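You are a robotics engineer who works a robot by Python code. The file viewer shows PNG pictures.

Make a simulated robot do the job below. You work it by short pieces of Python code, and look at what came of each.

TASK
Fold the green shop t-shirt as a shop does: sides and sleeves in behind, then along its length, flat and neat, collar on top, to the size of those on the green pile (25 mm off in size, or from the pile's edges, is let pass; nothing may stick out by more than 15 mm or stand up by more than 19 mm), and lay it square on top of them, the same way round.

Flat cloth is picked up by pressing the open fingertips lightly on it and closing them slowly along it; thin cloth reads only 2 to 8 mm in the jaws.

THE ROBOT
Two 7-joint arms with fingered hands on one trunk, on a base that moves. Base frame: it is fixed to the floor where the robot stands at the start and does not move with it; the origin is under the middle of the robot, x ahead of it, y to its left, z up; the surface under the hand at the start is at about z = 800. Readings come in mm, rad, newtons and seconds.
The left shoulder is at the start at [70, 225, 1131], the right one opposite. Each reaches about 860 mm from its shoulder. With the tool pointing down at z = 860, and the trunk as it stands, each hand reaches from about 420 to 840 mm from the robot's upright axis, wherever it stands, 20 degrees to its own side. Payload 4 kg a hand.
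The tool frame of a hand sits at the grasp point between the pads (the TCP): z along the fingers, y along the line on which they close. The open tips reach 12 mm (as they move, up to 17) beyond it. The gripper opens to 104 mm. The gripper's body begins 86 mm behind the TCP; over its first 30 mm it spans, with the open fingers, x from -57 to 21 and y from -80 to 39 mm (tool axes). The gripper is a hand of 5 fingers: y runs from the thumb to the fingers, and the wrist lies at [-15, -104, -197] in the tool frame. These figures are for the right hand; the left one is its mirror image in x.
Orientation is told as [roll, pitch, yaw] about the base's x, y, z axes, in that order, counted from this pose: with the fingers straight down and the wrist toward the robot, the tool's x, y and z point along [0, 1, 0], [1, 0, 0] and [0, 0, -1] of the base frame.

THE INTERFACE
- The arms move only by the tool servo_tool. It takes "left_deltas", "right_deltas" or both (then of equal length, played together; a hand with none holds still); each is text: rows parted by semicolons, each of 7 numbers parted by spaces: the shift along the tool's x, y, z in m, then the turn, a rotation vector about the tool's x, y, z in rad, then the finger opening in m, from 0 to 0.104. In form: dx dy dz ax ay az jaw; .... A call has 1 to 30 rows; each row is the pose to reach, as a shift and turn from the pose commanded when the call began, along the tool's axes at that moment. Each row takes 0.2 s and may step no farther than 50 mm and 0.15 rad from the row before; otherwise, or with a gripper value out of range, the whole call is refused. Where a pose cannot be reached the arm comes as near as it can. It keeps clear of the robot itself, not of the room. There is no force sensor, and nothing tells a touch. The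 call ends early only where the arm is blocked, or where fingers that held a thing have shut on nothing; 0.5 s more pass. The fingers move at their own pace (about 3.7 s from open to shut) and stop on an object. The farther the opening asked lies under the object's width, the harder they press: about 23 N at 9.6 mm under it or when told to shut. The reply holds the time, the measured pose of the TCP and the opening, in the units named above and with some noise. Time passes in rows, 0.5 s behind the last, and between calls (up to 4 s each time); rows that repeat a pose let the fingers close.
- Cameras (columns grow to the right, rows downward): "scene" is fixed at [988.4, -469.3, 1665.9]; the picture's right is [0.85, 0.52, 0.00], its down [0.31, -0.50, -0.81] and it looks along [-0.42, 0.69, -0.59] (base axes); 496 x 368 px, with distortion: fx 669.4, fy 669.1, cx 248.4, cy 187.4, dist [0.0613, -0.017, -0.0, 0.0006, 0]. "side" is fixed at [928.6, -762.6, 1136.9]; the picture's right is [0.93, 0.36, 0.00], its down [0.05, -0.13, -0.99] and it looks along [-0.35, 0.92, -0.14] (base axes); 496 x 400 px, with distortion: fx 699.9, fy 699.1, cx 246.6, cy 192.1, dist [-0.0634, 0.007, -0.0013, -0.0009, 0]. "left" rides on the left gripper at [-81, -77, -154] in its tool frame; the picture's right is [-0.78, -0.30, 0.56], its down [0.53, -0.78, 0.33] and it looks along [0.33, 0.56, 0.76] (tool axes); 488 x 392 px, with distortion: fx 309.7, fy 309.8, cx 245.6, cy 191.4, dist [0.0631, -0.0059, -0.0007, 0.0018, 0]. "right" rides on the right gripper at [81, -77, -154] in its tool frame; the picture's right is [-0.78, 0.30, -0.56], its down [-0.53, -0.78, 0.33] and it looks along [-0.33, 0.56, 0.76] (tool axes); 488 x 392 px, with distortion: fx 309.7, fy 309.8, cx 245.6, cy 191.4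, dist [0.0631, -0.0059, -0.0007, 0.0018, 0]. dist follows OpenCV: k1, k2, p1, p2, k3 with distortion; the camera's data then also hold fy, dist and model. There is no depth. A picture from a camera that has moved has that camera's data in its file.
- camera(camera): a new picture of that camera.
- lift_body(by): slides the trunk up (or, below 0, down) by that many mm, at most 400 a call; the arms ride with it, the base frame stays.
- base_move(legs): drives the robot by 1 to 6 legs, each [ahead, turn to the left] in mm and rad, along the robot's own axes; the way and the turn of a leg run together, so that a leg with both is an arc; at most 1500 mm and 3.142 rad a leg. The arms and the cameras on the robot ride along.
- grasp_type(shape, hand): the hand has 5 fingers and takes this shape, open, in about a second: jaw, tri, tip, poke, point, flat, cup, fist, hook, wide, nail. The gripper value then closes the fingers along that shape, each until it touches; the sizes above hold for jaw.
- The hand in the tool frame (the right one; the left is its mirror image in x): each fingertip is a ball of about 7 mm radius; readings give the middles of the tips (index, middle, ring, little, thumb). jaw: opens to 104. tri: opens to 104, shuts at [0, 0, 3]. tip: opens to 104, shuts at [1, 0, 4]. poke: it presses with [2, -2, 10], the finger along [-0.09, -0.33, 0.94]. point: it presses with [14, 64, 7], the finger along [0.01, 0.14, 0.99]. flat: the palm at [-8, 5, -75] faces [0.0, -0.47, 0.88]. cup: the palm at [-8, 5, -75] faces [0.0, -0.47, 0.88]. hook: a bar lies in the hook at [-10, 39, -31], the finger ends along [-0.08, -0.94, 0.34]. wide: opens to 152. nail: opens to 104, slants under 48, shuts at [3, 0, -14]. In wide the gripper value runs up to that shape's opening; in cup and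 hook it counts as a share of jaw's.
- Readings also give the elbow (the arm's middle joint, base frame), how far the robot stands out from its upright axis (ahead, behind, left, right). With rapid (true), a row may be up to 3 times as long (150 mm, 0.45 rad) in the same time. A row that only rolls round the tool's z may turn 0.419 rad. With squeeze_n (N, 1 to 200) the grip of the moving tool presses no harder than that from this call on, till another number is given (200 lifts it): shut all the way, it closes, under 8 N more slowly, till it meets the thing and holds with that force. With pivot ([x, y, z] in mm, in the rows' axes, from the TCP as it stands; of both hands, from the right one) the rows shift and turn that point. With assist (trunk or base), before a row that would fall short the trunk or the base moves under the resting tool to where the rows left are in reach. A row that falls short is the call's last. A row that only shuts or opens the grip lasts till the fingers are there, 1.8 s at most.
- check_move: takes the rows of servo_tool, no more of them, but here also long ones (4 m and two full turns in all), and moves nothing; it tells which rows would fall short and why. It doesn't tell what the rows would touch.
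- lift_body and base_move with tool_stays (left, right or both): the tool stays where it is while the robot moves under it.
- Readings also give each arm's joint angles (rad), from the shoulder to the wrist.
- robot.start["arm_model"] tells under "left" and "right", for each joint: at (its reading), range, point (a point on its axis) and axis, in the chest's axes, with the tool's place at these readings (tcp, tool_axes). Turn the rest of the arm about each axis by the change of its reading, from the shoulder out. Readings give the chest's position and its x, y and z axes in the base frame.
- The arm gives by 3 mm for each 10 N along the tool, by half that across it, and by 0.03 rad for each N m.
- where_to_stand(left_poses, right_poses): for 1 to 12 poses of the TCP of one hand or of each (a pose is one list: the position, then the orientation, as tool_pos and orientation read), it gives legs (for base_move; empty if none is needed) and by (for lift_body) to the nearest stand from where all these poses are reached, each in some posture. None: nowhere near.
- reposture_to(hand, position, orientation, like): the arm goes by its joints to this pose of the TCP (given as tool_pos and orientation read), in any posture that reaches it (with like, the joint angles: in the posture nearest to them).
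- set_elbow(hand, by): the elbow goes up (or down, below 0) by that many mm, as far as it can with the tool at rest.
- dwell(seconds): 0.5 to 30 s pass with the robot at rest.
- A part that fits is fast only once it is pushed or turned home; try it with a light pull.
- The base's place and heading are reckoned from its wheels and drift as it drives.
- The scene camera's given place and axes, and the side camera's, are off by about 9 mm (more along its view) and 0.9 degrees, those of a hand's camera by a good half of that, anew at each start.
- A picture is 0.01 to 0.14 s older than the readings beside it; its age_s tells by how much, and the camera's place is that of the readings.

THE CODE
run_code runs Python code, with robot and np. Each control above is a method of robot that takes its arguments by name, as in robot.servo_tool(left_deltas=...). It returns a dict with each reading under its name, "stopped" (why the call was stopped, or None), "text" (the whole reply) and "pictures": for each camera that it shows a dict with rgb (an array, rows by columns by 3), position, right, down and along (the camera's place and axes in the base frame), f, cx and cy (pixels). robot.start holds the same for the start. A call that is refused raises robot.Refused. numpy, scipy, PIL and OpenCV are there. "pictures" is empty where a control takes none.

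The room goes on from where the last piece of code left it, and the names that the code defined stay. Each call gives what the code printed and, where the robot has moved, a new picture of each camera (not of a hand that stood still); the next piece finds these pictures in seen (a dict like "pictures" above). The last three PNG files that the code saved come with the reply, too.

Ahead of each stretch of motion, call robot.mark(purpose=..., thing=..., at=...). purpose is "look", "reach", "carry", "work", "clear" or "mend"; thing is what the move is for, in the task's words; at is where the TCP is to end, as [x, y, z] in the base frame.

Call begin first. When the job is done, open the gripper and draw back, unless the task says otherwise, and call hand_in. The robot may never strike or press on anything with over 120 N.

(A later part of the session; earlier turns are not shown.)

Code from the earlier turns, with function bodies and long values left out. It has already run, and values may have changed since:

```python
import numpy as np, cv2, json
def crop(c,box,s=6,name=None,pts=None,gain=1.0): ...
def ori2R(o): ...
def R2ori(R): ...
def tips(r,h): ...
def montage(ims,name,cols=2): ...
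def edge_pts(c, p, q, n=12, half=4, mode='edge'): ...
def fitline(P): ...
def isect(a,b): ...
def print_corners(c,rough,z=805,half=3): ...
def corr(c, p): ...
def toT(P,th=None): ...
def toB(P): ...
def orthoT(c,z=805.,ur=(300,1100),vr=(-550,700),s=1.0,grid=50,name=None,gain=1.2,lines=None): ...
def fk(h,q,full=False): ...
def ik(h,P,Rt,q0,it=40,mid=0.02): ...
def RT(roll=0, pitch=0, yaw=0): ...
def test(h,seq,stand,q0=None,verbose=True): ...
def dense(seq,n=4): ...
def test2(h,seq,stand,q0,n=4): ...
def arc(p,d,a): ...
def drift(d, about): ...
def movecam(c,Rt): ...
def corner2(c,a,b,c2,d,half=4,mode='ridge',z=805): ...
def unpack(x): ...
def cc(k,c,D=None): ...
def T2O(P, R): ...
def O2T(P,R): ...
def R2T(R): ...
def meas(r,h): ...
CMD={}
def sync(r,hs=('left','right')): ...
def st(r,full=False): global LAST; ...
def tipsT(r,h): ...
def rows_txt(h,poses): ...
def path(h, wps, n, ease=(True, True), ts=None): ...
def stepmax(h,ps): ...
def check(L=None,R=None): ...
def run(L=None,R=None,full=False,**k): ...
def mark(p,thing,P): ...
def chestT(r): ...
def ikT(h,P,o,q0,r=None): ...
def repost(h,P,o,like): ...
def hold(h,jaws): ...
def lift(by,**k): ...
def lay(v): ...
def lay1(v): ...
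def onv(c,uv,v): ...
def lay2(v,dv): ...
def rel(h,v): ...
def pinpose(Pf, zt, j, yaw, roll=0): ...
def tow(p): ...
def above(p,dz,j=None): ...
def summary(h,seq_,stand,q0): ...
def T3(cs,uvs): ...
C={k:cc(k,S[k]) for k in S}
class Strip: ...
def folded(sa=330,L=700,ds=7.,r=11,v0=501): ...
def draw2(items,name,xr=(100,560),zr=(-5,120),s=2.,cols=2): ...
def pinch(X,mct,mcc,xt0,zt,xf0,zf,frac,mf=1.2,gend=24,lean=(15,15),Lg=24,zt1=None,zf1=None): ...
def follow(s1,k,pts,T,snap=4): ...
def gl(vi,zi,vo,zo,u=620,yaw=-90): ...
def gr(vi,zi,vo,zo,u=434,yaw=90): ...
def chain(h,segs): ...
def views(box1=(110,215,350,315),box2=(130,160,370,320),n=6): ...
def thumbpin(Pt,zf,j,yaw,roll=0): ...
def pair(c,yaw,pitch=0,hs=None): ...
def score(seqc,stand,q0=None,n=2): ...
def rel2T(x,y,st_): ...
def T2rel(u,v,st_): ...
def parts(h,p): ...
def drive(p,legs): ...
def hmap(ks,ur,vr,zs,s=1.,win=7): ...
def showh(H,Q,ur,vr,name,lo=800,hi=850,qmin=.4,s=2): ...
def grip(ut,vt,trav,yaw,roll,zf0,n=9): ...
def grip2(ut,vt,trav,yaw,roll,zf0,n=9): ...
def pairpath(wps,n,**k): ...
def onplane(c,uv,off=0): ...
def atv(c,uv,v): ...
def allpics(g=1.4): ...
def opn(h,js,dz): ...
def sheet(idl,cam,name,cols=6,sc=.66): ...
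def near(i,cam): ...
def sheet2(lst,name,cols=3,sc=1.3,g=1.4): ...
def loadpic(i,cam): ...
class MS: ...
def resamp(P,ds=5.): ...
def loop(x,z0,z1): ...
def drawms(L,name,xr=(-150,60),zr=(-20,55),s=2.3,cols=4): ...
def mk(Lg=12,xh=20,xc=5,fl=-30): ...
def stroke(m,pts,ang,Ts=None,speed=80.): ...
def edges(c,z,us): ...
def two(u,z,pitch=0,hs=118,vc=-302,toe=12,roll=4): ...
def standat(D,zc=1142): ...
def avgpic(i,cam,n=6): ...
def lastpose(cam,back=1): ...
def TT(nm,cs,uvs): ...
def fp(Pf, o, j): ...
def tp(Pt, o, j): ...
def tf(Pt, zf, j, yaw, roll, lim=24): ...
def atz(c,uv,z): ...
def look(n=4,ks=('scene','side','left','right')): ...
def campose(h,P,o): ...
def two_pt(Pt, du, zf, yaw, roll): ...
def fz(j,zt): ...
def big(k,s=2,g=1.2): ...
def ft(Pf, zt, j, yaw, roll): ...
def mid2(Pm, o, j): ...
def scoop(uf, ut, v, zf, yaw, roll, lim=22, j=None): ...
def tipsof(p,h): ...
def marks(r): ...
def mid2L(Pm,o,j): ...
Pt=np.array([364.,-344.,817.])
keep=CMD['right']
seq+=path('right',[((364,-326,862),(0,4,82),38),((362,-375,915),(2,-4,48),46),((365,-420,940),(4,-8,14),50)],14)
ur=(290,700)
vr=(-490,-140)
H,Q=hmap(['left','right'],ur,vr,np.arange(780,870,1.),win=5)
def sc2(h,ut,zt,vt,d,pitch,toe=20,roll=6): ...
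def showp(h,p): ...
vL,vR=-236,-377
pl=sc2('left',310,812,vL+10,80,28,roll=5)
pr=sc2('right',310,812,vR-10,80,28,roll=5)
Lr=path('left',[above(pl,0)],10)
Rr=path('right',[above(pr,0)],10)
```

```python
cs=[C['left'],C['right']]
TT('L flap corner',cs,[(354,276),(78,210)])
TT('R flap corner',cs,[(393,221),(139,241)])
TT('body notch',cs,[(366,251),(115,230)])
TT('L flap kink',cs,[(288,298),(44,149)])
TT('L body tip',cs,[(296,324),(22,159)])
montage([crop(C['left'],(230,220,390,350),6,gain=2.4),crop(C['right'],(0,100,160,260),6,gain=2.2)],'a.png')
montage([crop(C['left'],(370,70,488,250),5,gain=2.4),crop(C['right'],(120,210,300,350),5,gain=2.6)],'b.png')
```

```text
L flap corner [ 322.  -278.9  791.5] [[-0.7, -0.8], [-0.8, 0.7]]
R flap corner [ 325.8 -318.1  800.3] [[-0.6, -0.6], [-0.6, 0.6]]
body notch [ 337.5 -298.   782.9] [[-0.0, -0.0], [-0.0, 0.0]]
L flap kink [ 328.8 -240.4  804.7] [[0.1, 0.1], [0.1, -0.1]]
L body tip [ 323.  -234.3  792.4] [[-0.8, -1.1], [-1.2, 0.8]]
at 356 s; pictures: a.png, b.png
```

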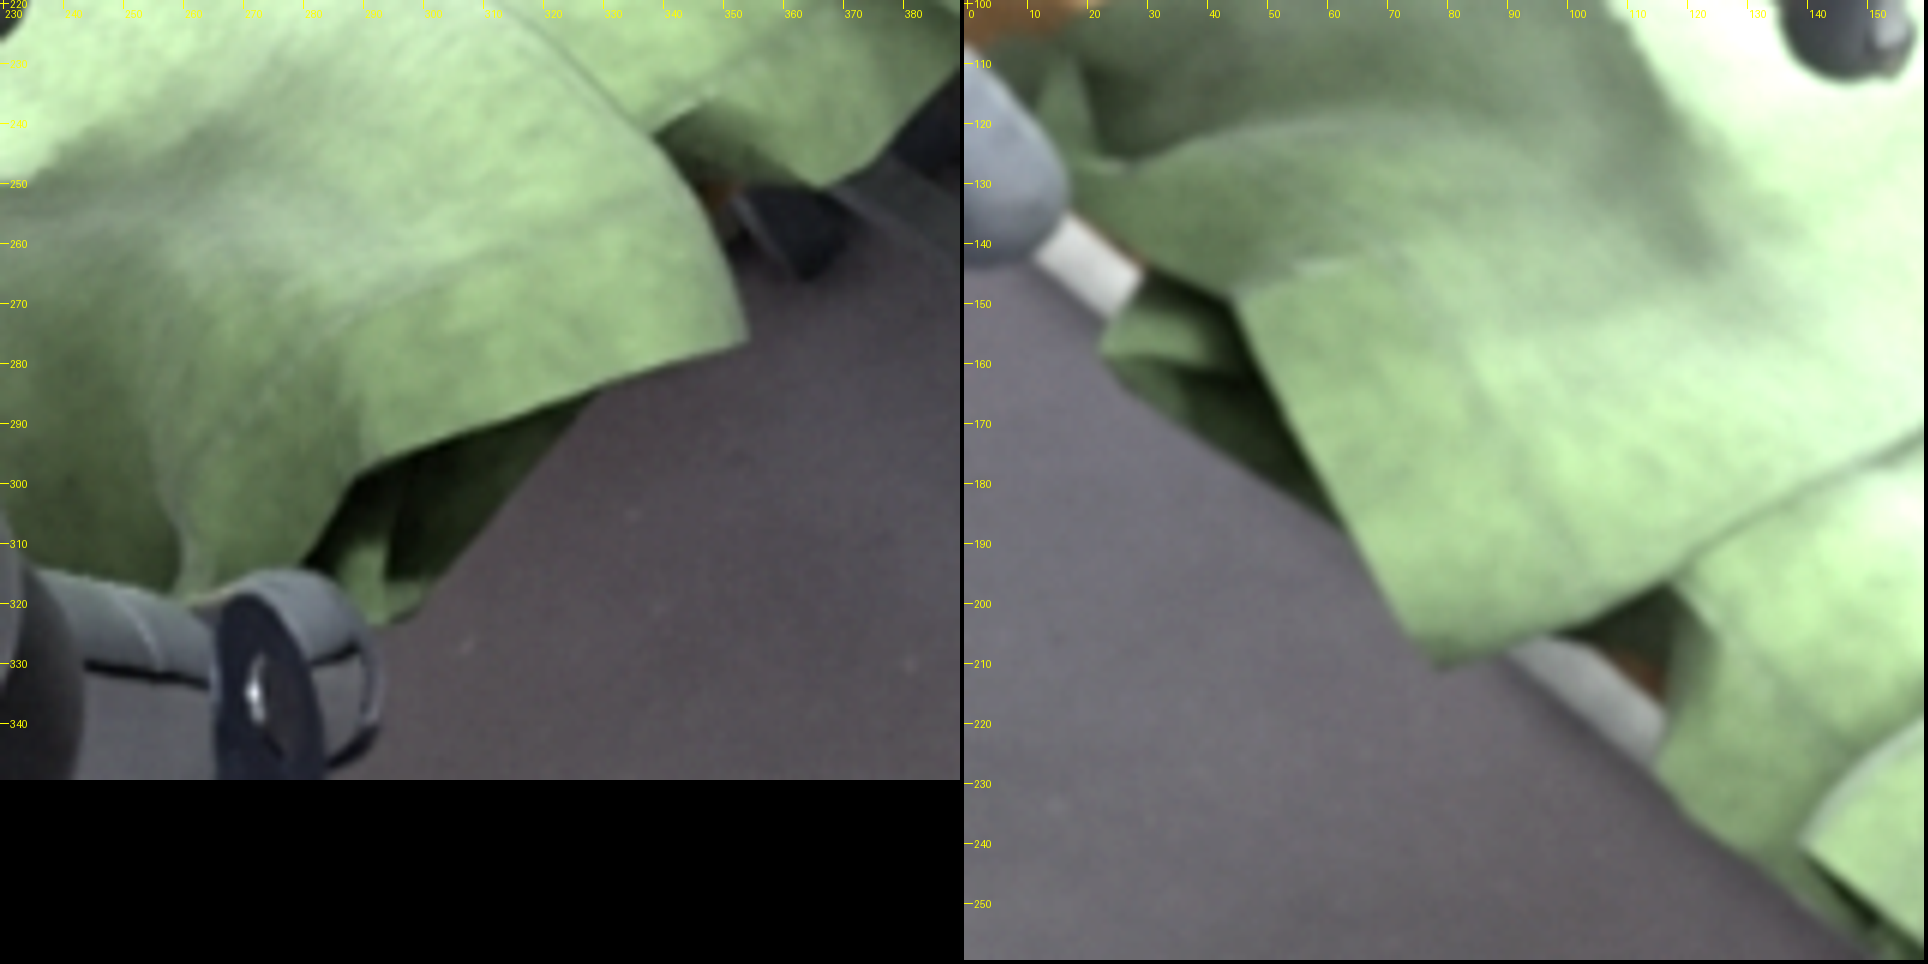

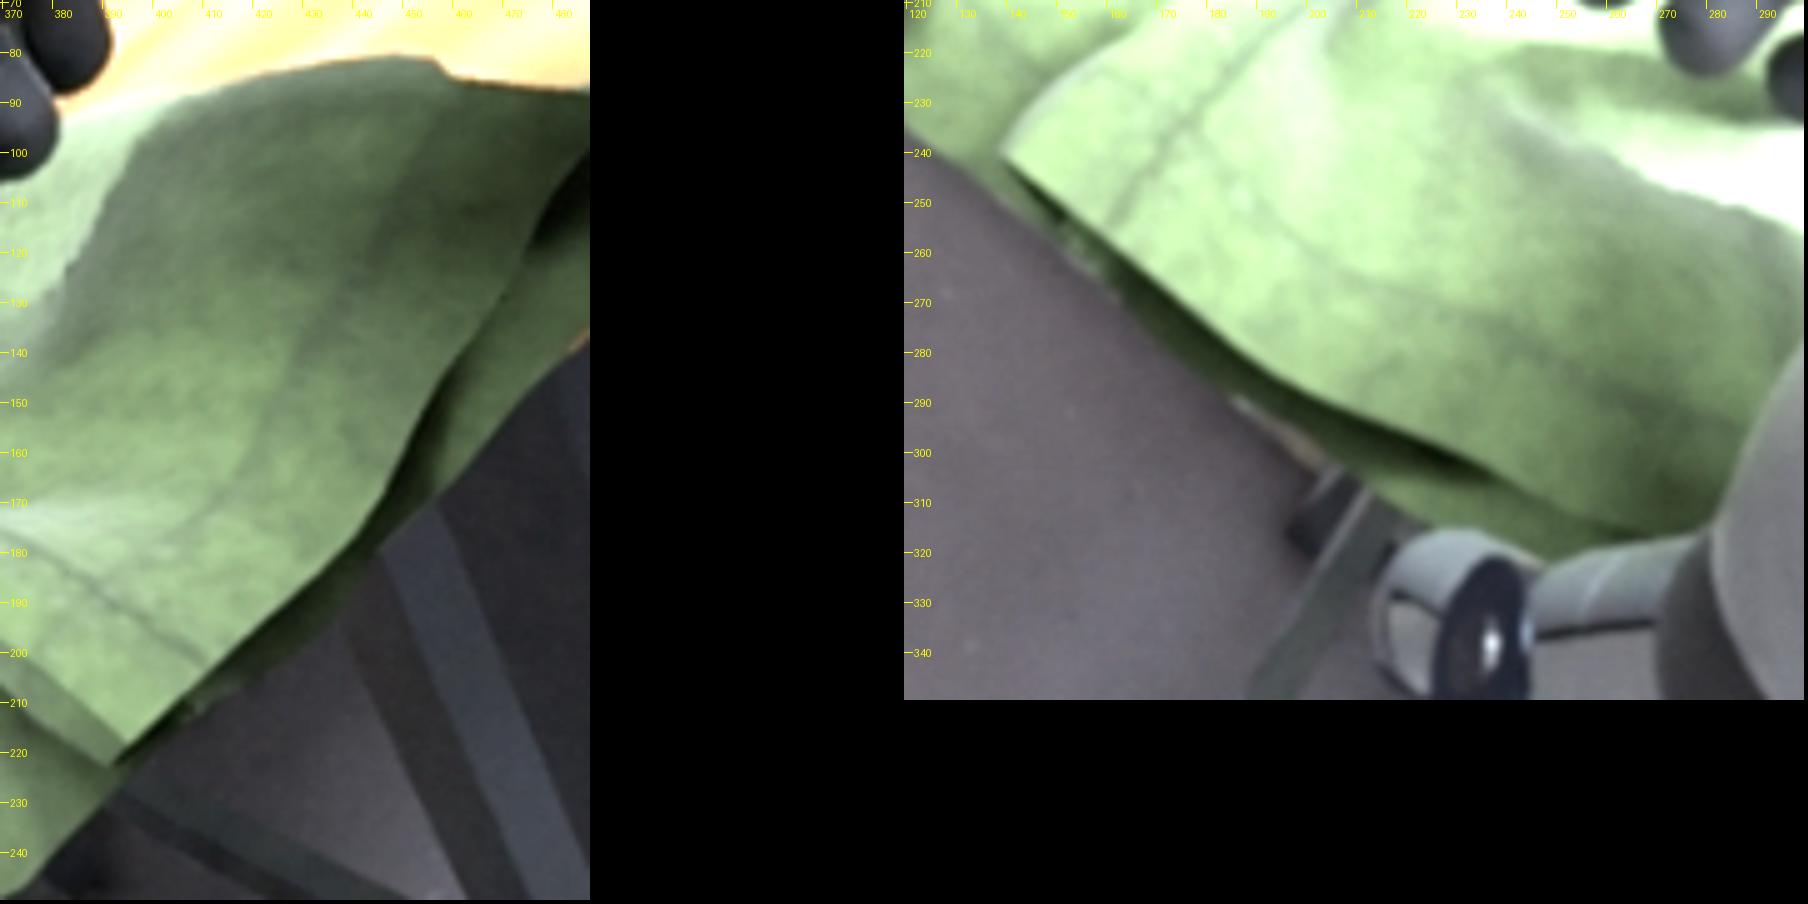

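```python
def sc3(h,ut,zt,uf,zf,vt,toe=18,roll=4,j=None):
    s=1 if h=='right' else -1
    du=(uf-ut)/np.cos(np.radians(toe)); d=np.hypot(du,zf-zt); th=np.degrees(np.arctan2(zf-zt+1.4,du))
    return tp((ut,vt,zt),(s*roll,th,s*toe),max(d-15,0) if j is None else j)
rows=[(311,802,377,841),(311,792,377,831),(314,784,380,823),(320,779,386,819),(327,777,393,817),(333,778,397,817.5),(334,781,392,817),(335,784,387,816),(336,787,382,815),(337,790,377,813),(338,793,373,812),(339,796,369,811.7),(340,799,365,811.7),(341,801.5,362,811.7)]
vtL=lambda u:-219+(345-u)*0.15; vtR=lambda u:-381-(345-u)*0.15
Lr=[sc3('left',*a,vtL(a[0])) for a in rows]; Rr=[sc3('right',*a,vtR(a[0])) for a in rows]
print([round(p[2]) for p in Lr],[round(R2T(p[1])[1]) for p in Lr])
showp('left',Lr[-1]); showp('right',Rr[-1])
check(Lr,Rr)
```

```text
[65, 65, 65, 65, 65, 63, 56, 48, 41, 33, 26, 20, 14, 9] [30, 30, 30, 31, 31, 31, 32, 31, 31, 30, 29, 28, 28, 28]
left [ 350.1 -221.1  809.6] 9.3 idx [ 359.9 -230.9  812.3] mid [ 365.6 -214.9  811.2] th [ 341.  -218.4  801.5]
right [ 350.1 -378.9  809.6] 9.3 idx [ 359.9 -369.1  812.3] mid [ 365.6 -385.1  811.2] th [ 341.  -381.6  801.5]
left 14 rows, max step 16.1 mm 0.060 rad
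right 14 rows, max step 10.0 mm 0.060 rad
every row is in reach
left fingertips at the last pose, as now bent (base frame): [[423.0, -170.0, 825.0], [425.0, -153.0, 823.0], [427.0, -136.0, 826.0], [425.0, -119.0, 836.0], [354.0, -153.0, 788.0]]
right fingertips at the last pose, as now bent (base frame): [[442.0, -291.0, 824.0], [452.0, -305.0, 824.0], [458.0, -321.0, 826.0], [462.0, -336.0, 837.0], [383.0, -329.0, 788.0]]
at 356 s; pictures: scene, side
```

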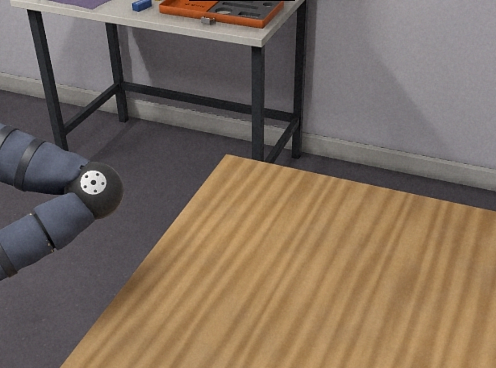

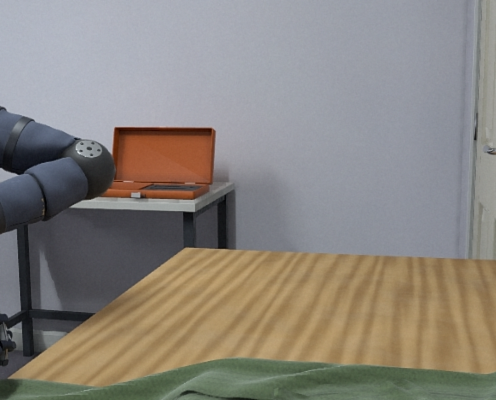

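```python
A=np.array(rows[5:],float)
tt=np.linspace(0,len(A)-1,12)[1:]
rows2=rows[:6]+[tuple(np.array([np.interp(t,np.arange(len(A)),A[:,k]) for k in range(4)])) for t in tt]
LL=[sc3('left',*a,vtL(a[0])) for a in rows2]; RR=[sc3('right',*a,vtR(a[0])) for a in rows2]
print([round(p[2]) for p in LL])
r=run(LL[:12],RR[:12])
look(3,('left','right'))
print(tipsT(r,'left')[[0,1,4]].round(1)); print(tipsT(r,'right')[[0,1,4]].round(1))
montage([crop(C['left'],(190,150,390,350),5,gain=2.0),crop(C['right'],(100,150,300,350),5,gain=2.0)],'a.png')
```

```text
[65, 65, 65, 65, 65, 63, 58, 52, 47, 42, 36, 31, 26, 21, 17, 13, 9]
t 358.9 stopped None chest [ -61.5 -168.3 1142.8] hd -6.9
  left [ 356.  -223.8  804.6] [ -3.9  29.9 -17.9] gap 29.6 meas-cmd [ 1.1 -0.5 -0.2] q [ 1.18  0.39 -2.09  2.21 -0.27 -1.64  1.96]
  right [ 355.5 -376.9  805.4] [ 3.9 29.9 18.1] gap 28.1 meas-cmd [ 0.6 -0.2  0.6] q [ 0.32  1.15 -1.06  2.27 -0.37 -0.58  1.41]
[[ 369.7 -234.6  812.4]
 [ 380.3 -219.9  813.3]
 [ 343.3 -221.3  795.9]]
[[ 367.9 -365.8  811.3]
 [ 377.5 -381.4  813.6]
 [ 346.5 -377.8  801.6]]
at 360 s; pictures: scene, right, left, side
```

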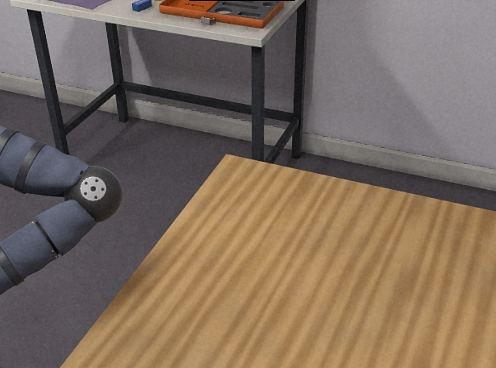

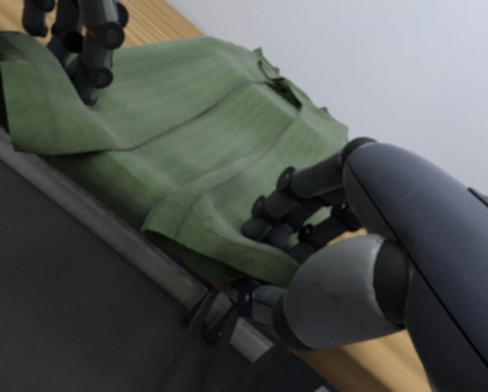

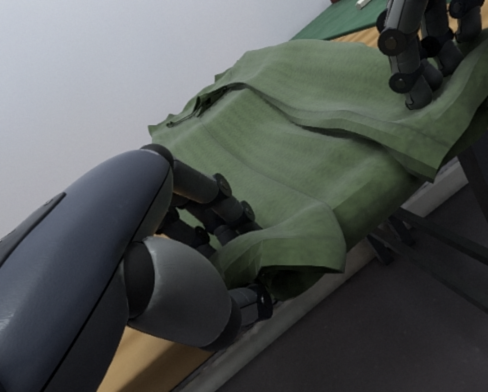

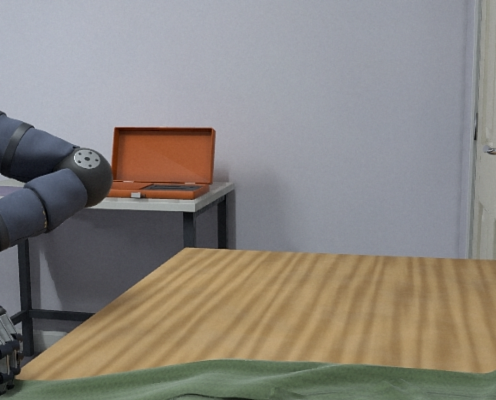

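```python
montage([crop(C['left'],(195,190,355,340),6,gain=2.6),crop(C['right'],(150,190,310,340),6,gain=2.6)],'a.png')
montage([crop(C['left'],(360,20,488,200),5,gain=2.2),crop(C['right'],(0,10,140,190),5,gain=2.2)],'b.png')
```

```text
at 360 s; pictures: a.png, b.png
```

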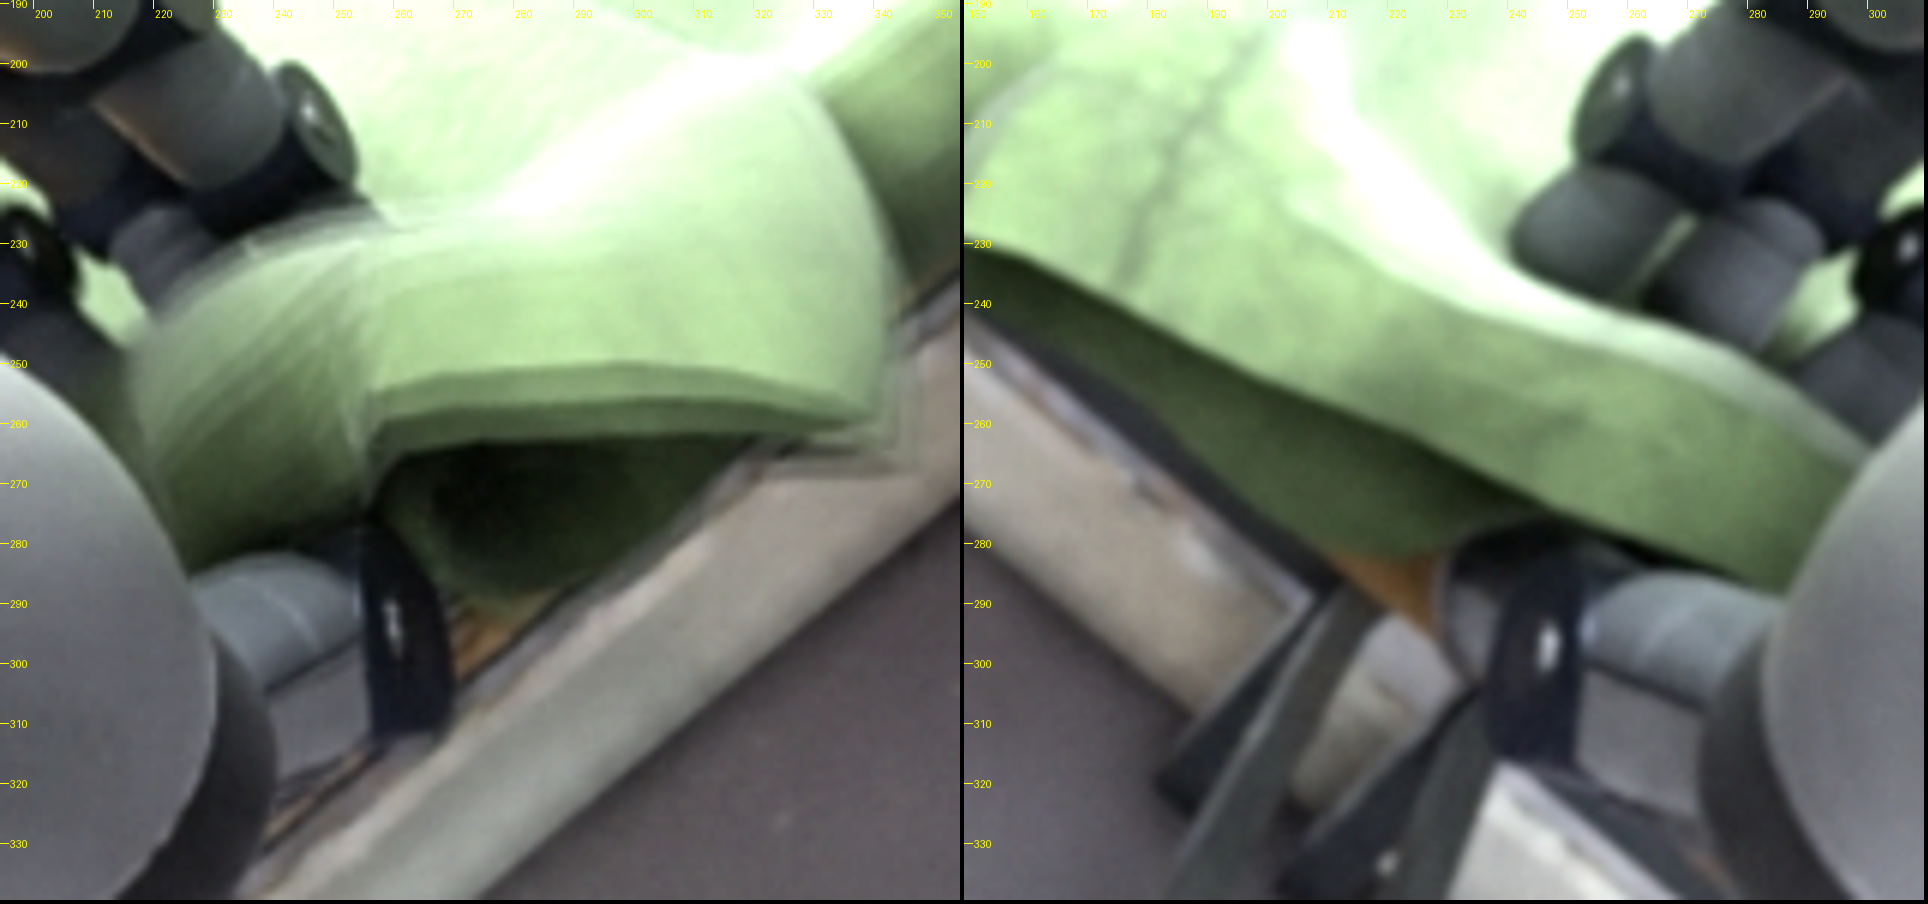

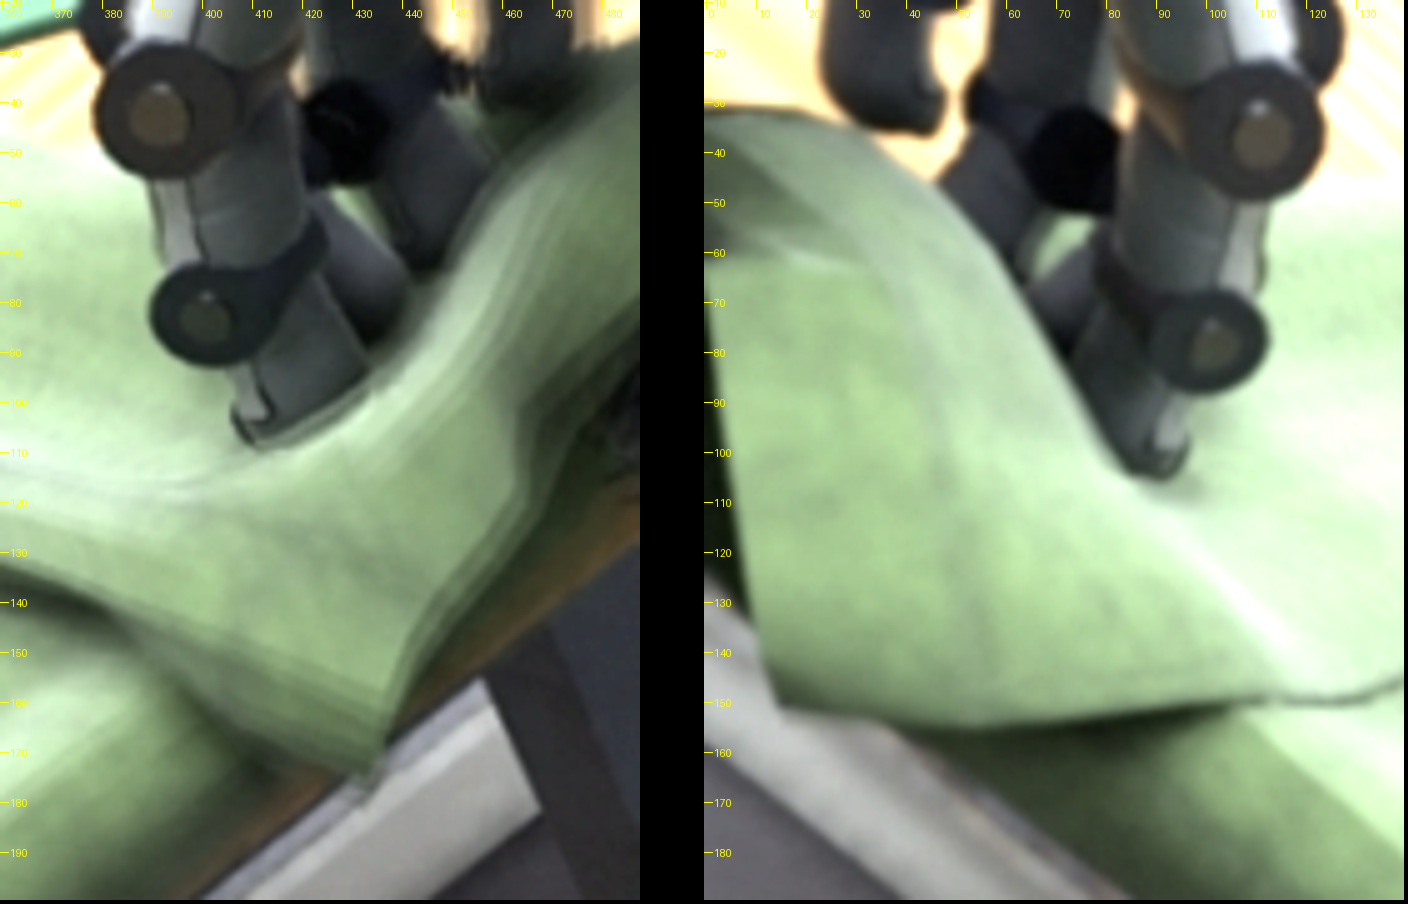

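```python
fin=[(342,805,360,813),(343,809,358,816)]
Lr=LL[12:]+[sc3('left',*fin[0],vtL(342),j=4)]+[sc3('left',*fin[1],vtL(343),j=0)]*4
Rr=RR[12:]+[sc3('right',*fin[0],vtR(342),j=4)]+[sc3('right',*fin[1],vtR(343),j=0)]*4
r=run(Lr,Rr)
def td(r): return [round(float(np.linalg.norm(np.array(r[h+'_fingertips'][0])-np.array(r[h+'_fingertips'][4]))),1) for h in('left','right')]
print(td(r))
Lr=path('left',[((352,-219,850),(-4,18,-18),0)],5); Rr=path('right',[((352,-385,850),(4,18,18),0)],5)
mark('work','hem of the shirt',(352,-302,850))
r=run(Lr,Rr); print(td(r))
look(3,('left','right'))
montage([big('left',2,1.5),big('right',2,1.5)],'a.png')
```

```text
t 362.7 stopped None chest [ -61.  -168.4 1142. ] hd -6.9
  left [ 348.9 -221.1  814.4] [ -3.9  28.1 -18.1] gap 14.1 meas-cmd [ 0.8 -0.9 -0.6] q [ 1.2   0.39 -2.07  2.26 -0.22 -1.66  1.94]
  right [ 348.7 -380.   814.7] [ 3.9 28.1 18.3] gap 11.8 meas-cmd [ 0.6 -0.1 -0.3] q [ 0.36  1.19 -1.08  2.32 -0.28 -0.61  1.36]
[17.8, 18.7]
t 364.3 stopped None chest [ -61.  -168.5 1142.1] hd -6.9
  left [ 352.6 -220.   849.7] [ -4.3  18.2 -18. ] gap 13.3 meas-cmd [ 0.6 -1.  -0.3] q [ 1.31  0.44 -1.9   2.33  0.14 -1.59  1.85]
  right [ 352.2 -385.1  849.3] [ 4.1 18.  18. ] gap 9.2 meas-cmd [ 0.2 -0.1 -0.7] q [ 0.66  1.22 -1.16  2.38  0.29 -0.77  1.07]
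[19.0, 17.8]
at 365 s; pictures: scene, right, left, side, a.png
```

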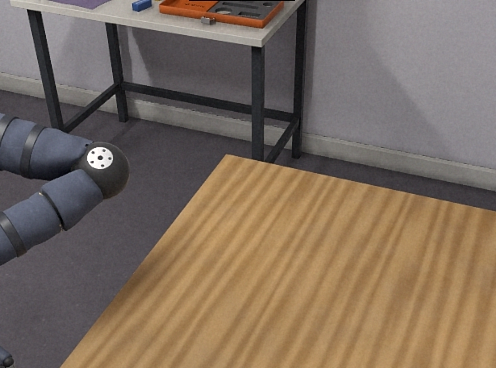

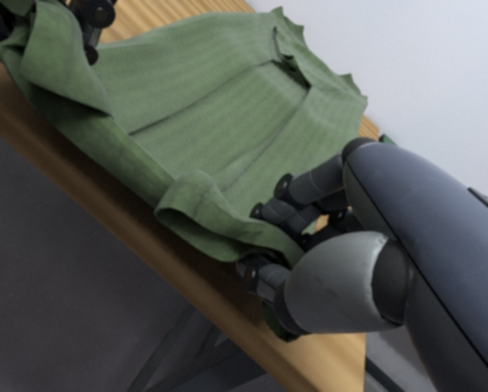

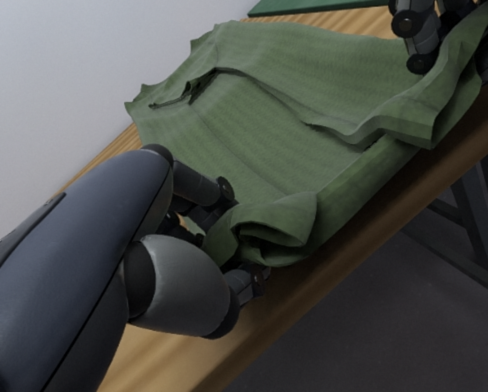

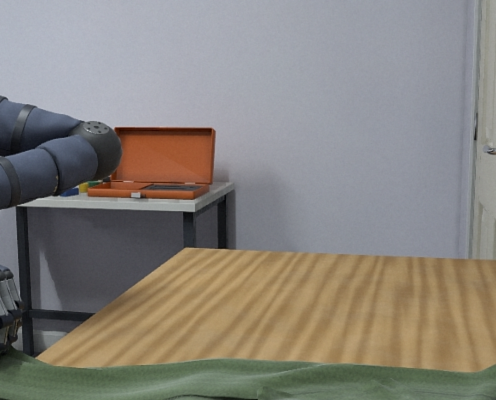

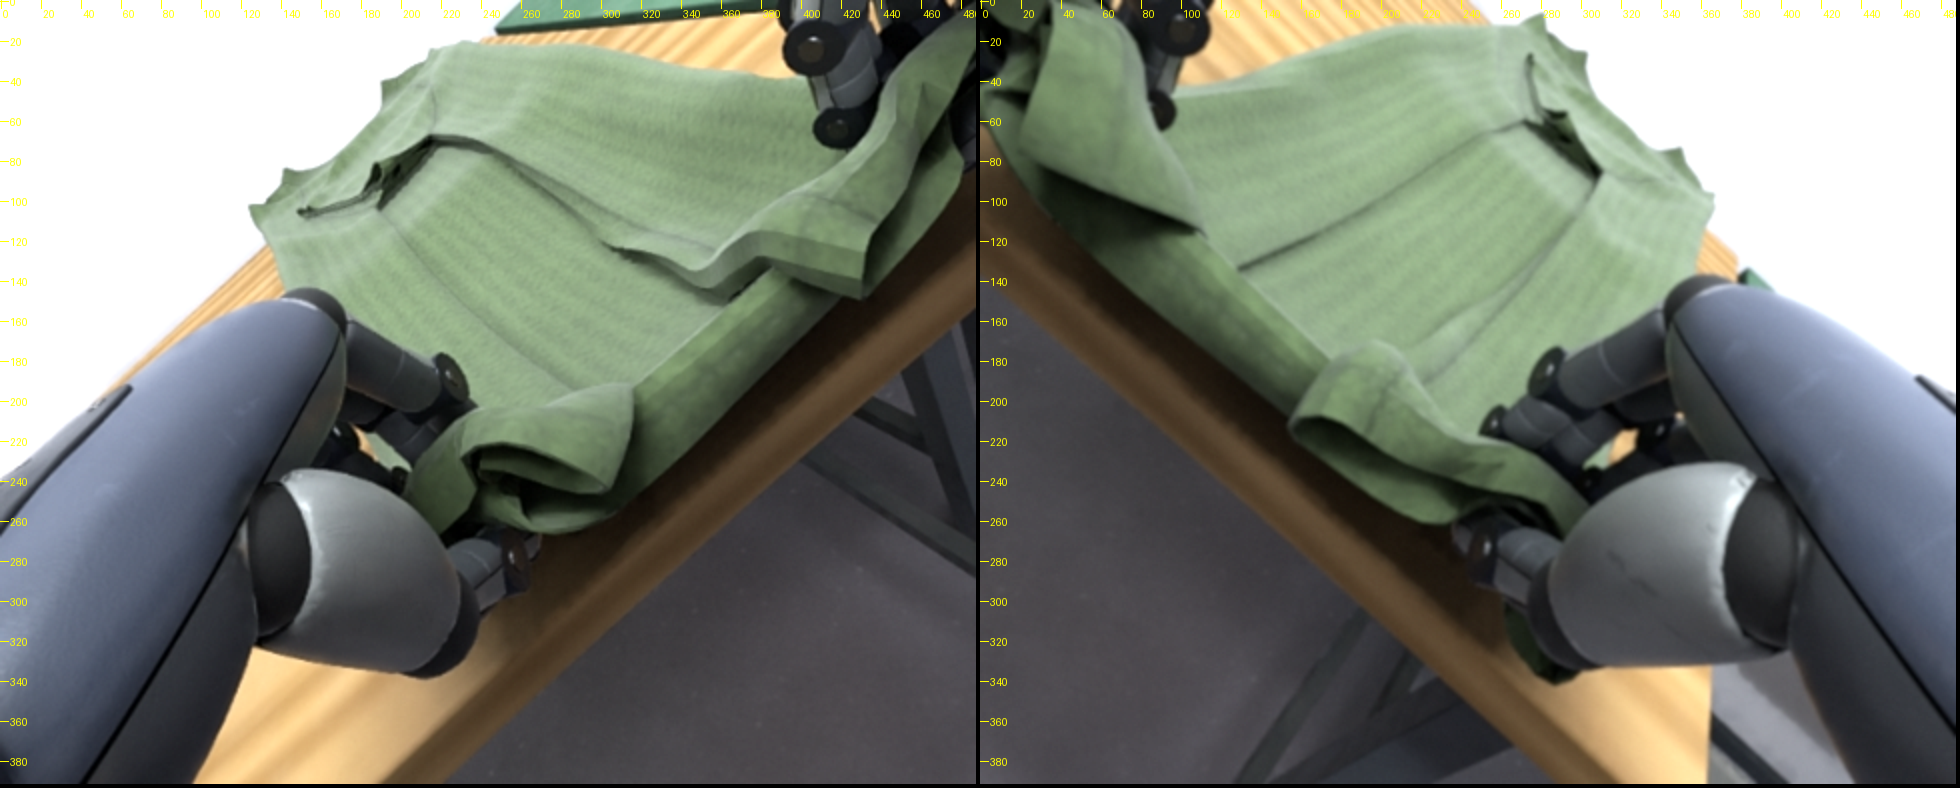

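```python
def both(wps,n,ease=(True,True)):
    # wps: (uL,uR,vc,halfsep,z,pitch,toe,roll,jaw)
    L=path('left',[((a[0],a[2]+a[3],a[4]),(-a[7],a[5],-a[6]),a[8]) for a in wps],n,ease)
    R=path('right',[((a[1],a[2]-a[3],a[4]),(a[7],a[5],a[6]),a[8]) for a in wps],n,ease)
    return L,R
Lr,Rr=both([(398,400,-301,84,903,6,18,4,0),(495,500,-295,84,950,-6,18,4,0),(615,625,-285,84,962,2,18,4,0)],16)
check(Lr,Rr)
mark('work','hem of the shirt, folded over the collar half',(930,-297,865))
r=run(Lr,Rr); print(td(r))
look(3)
montage([big('left',2,1.3),big('right',2,1.3)],'a.png')
```

```text
left 16 rows, max step 25.8 mm 0.059 rad
right 16 rows, max step 26.6 mm 0.060 rad
every row is in reach
left fingertips at the last pose, as now bent (base frame): [[656.0, -102.0, 959.0], [660.0, -85.0, 958.0], [659.0, -68.0, 960.0], [661.0, -52.0, 971.0], [639.0, -94.0, 961.0]]
right fingertips at the last pose, as now bent (base frame): [[691.0, -246.0, 958.0], [699.0, -261.0, 957.0], [702.0, -278.0, 959.0], [710.0, -291.0, 971.0], [679.0, -258.0, 961.0]]
t 368.2 stopped None chest [ -61.4 -168.3 1137.5] hd -6.9
  left [ 615.8 -201.4  962.1] [ -4.    2.1 -18.1] gap 5.5 meas-cmd [ 0.8 -0.4  0.1] q [ 1.6   0.43 -1.57  1.39  1.13 -1.08  0.91]
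  right [ 625.2 -368.6  961.2] [ 4.   1.9 18.2] gap 8.9 meas-cmd [ 0.2  0.4 -0.8] q [ 1.37  0.47 -1.15  1.21  1.18 -1.13  0.26]
[17.8, 16.1]
at 369 s; pictures: scene, right, left, side, a.png
```

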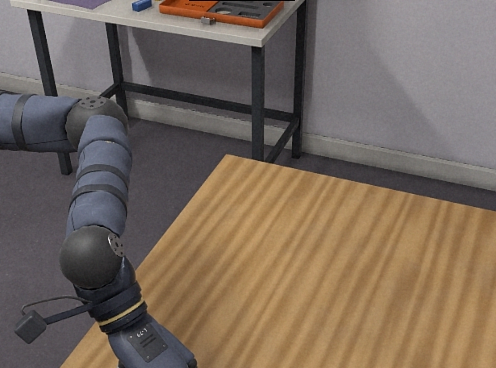

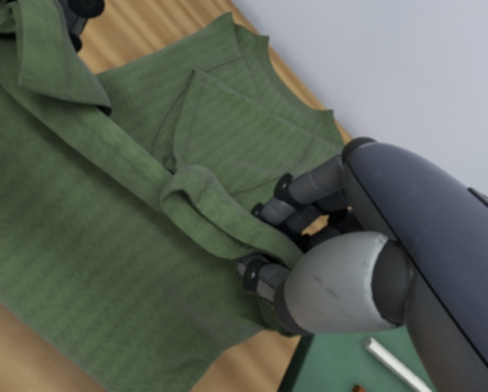

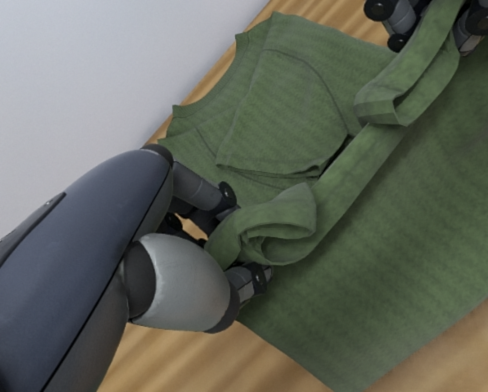

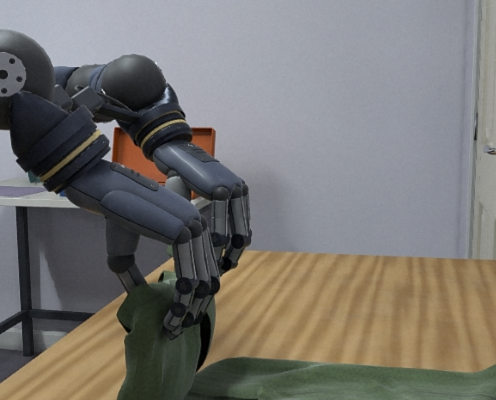

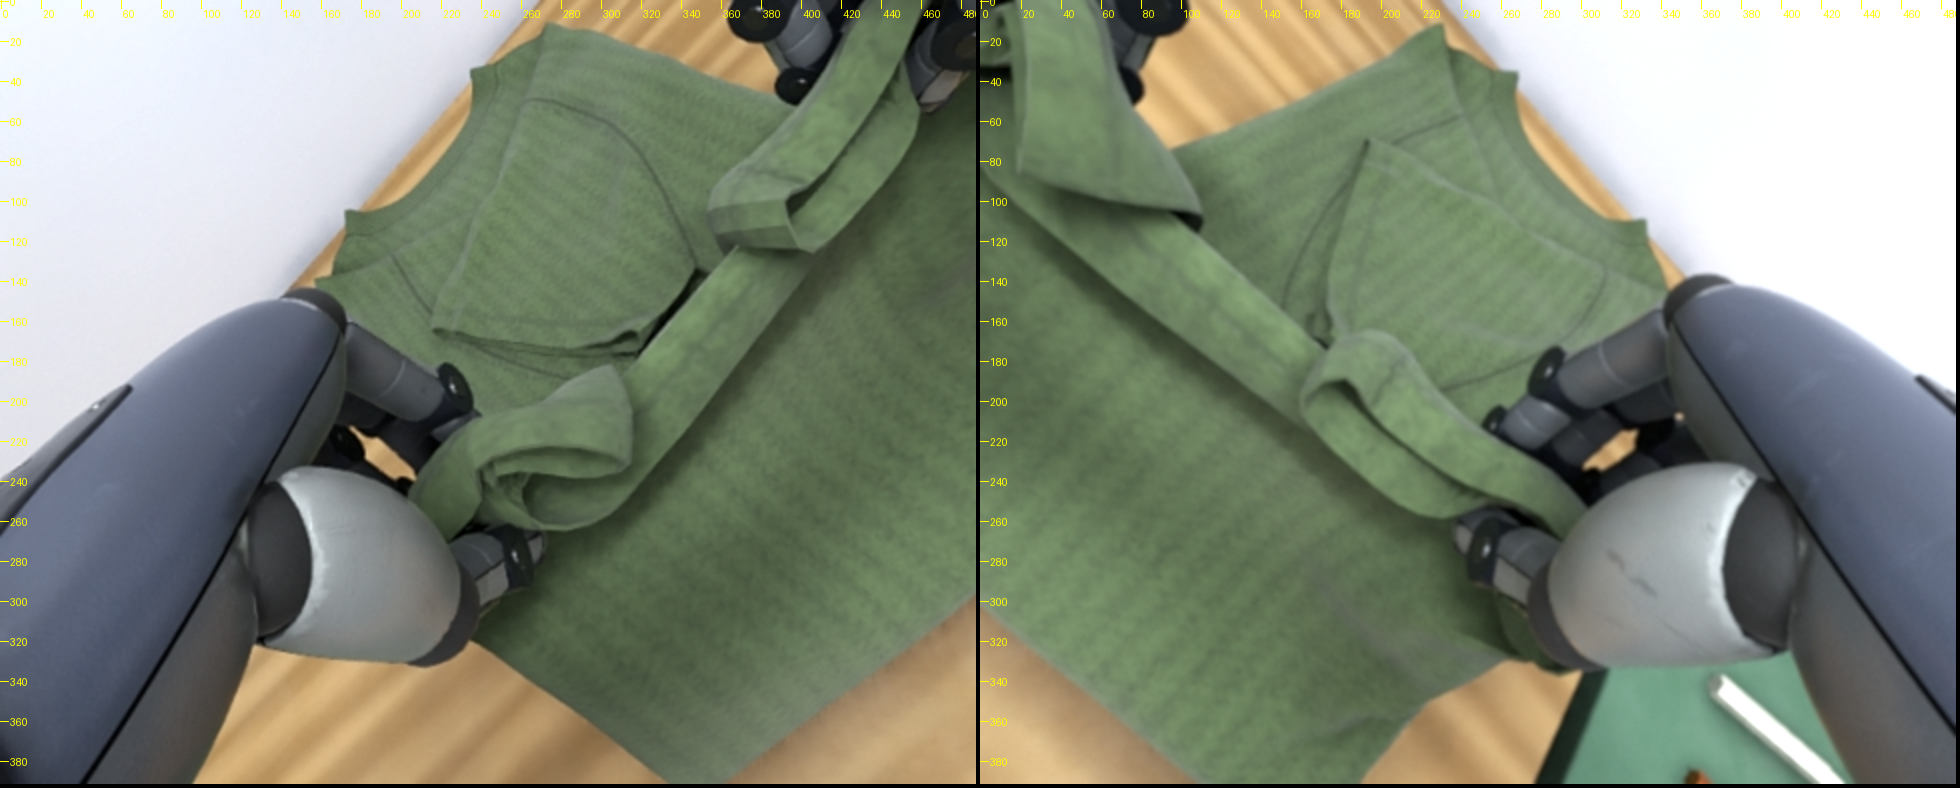

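```python
r=robot.base_move(legs=[[255,0]],tool_stays='both'); st(r); print(r['stopped'], td(r))
look(3)
montage([big('left',2,1.3),big('right',2,1.3)],'a.png')
ur=(560,1030);vr=(-500,-100)
montage([orthoT(C['left'],848,ur,vr,2,50,None,1.3),orthoT(C['right'],848,ur,vr,2,50,None,1.3)],'c.png')
print(CMD)
```

```text
t 374.4 stopped None chest [ 194.5 -199.8 1138.1] hd -6.3
  left [ 618.2 -199.8  960.6] [ -4.    2.  -17.9] gap 5.5 meas-cmd [ 3.2  1.2 -1.4] q [ 1.63  0.65 -1.57  2.37  0.95 -1.48  1.59]
  right [ 628.8 -366.9  961. ] [ 4.   1.9 18.4] gap 8.9 meas-cmd [ 3.8  2.1 -1. ] q [ 1.22  0.91 -1.12  2.31  1.04 -1.36  0.91]
None [17.8, 16.1]
{'left': [array([ 615., -201.,  962.]), array([[ 0.311,  0.95 ,  0.012],
       [ 0.948, -0.309, -0.077],
       [-0.07 ,  0.035, -0.997]]), 0.0], 'right': [array([ 625., -369.,  962.]), array([[-0.311,  0.95 ,  0.012],
       [ 0.948,  0.309,  0.077],
       [ 0.07 ,  0.035, -0.997]]), 0.0]}
at 375 s; pictures: scene, side, a.png, c.png
```

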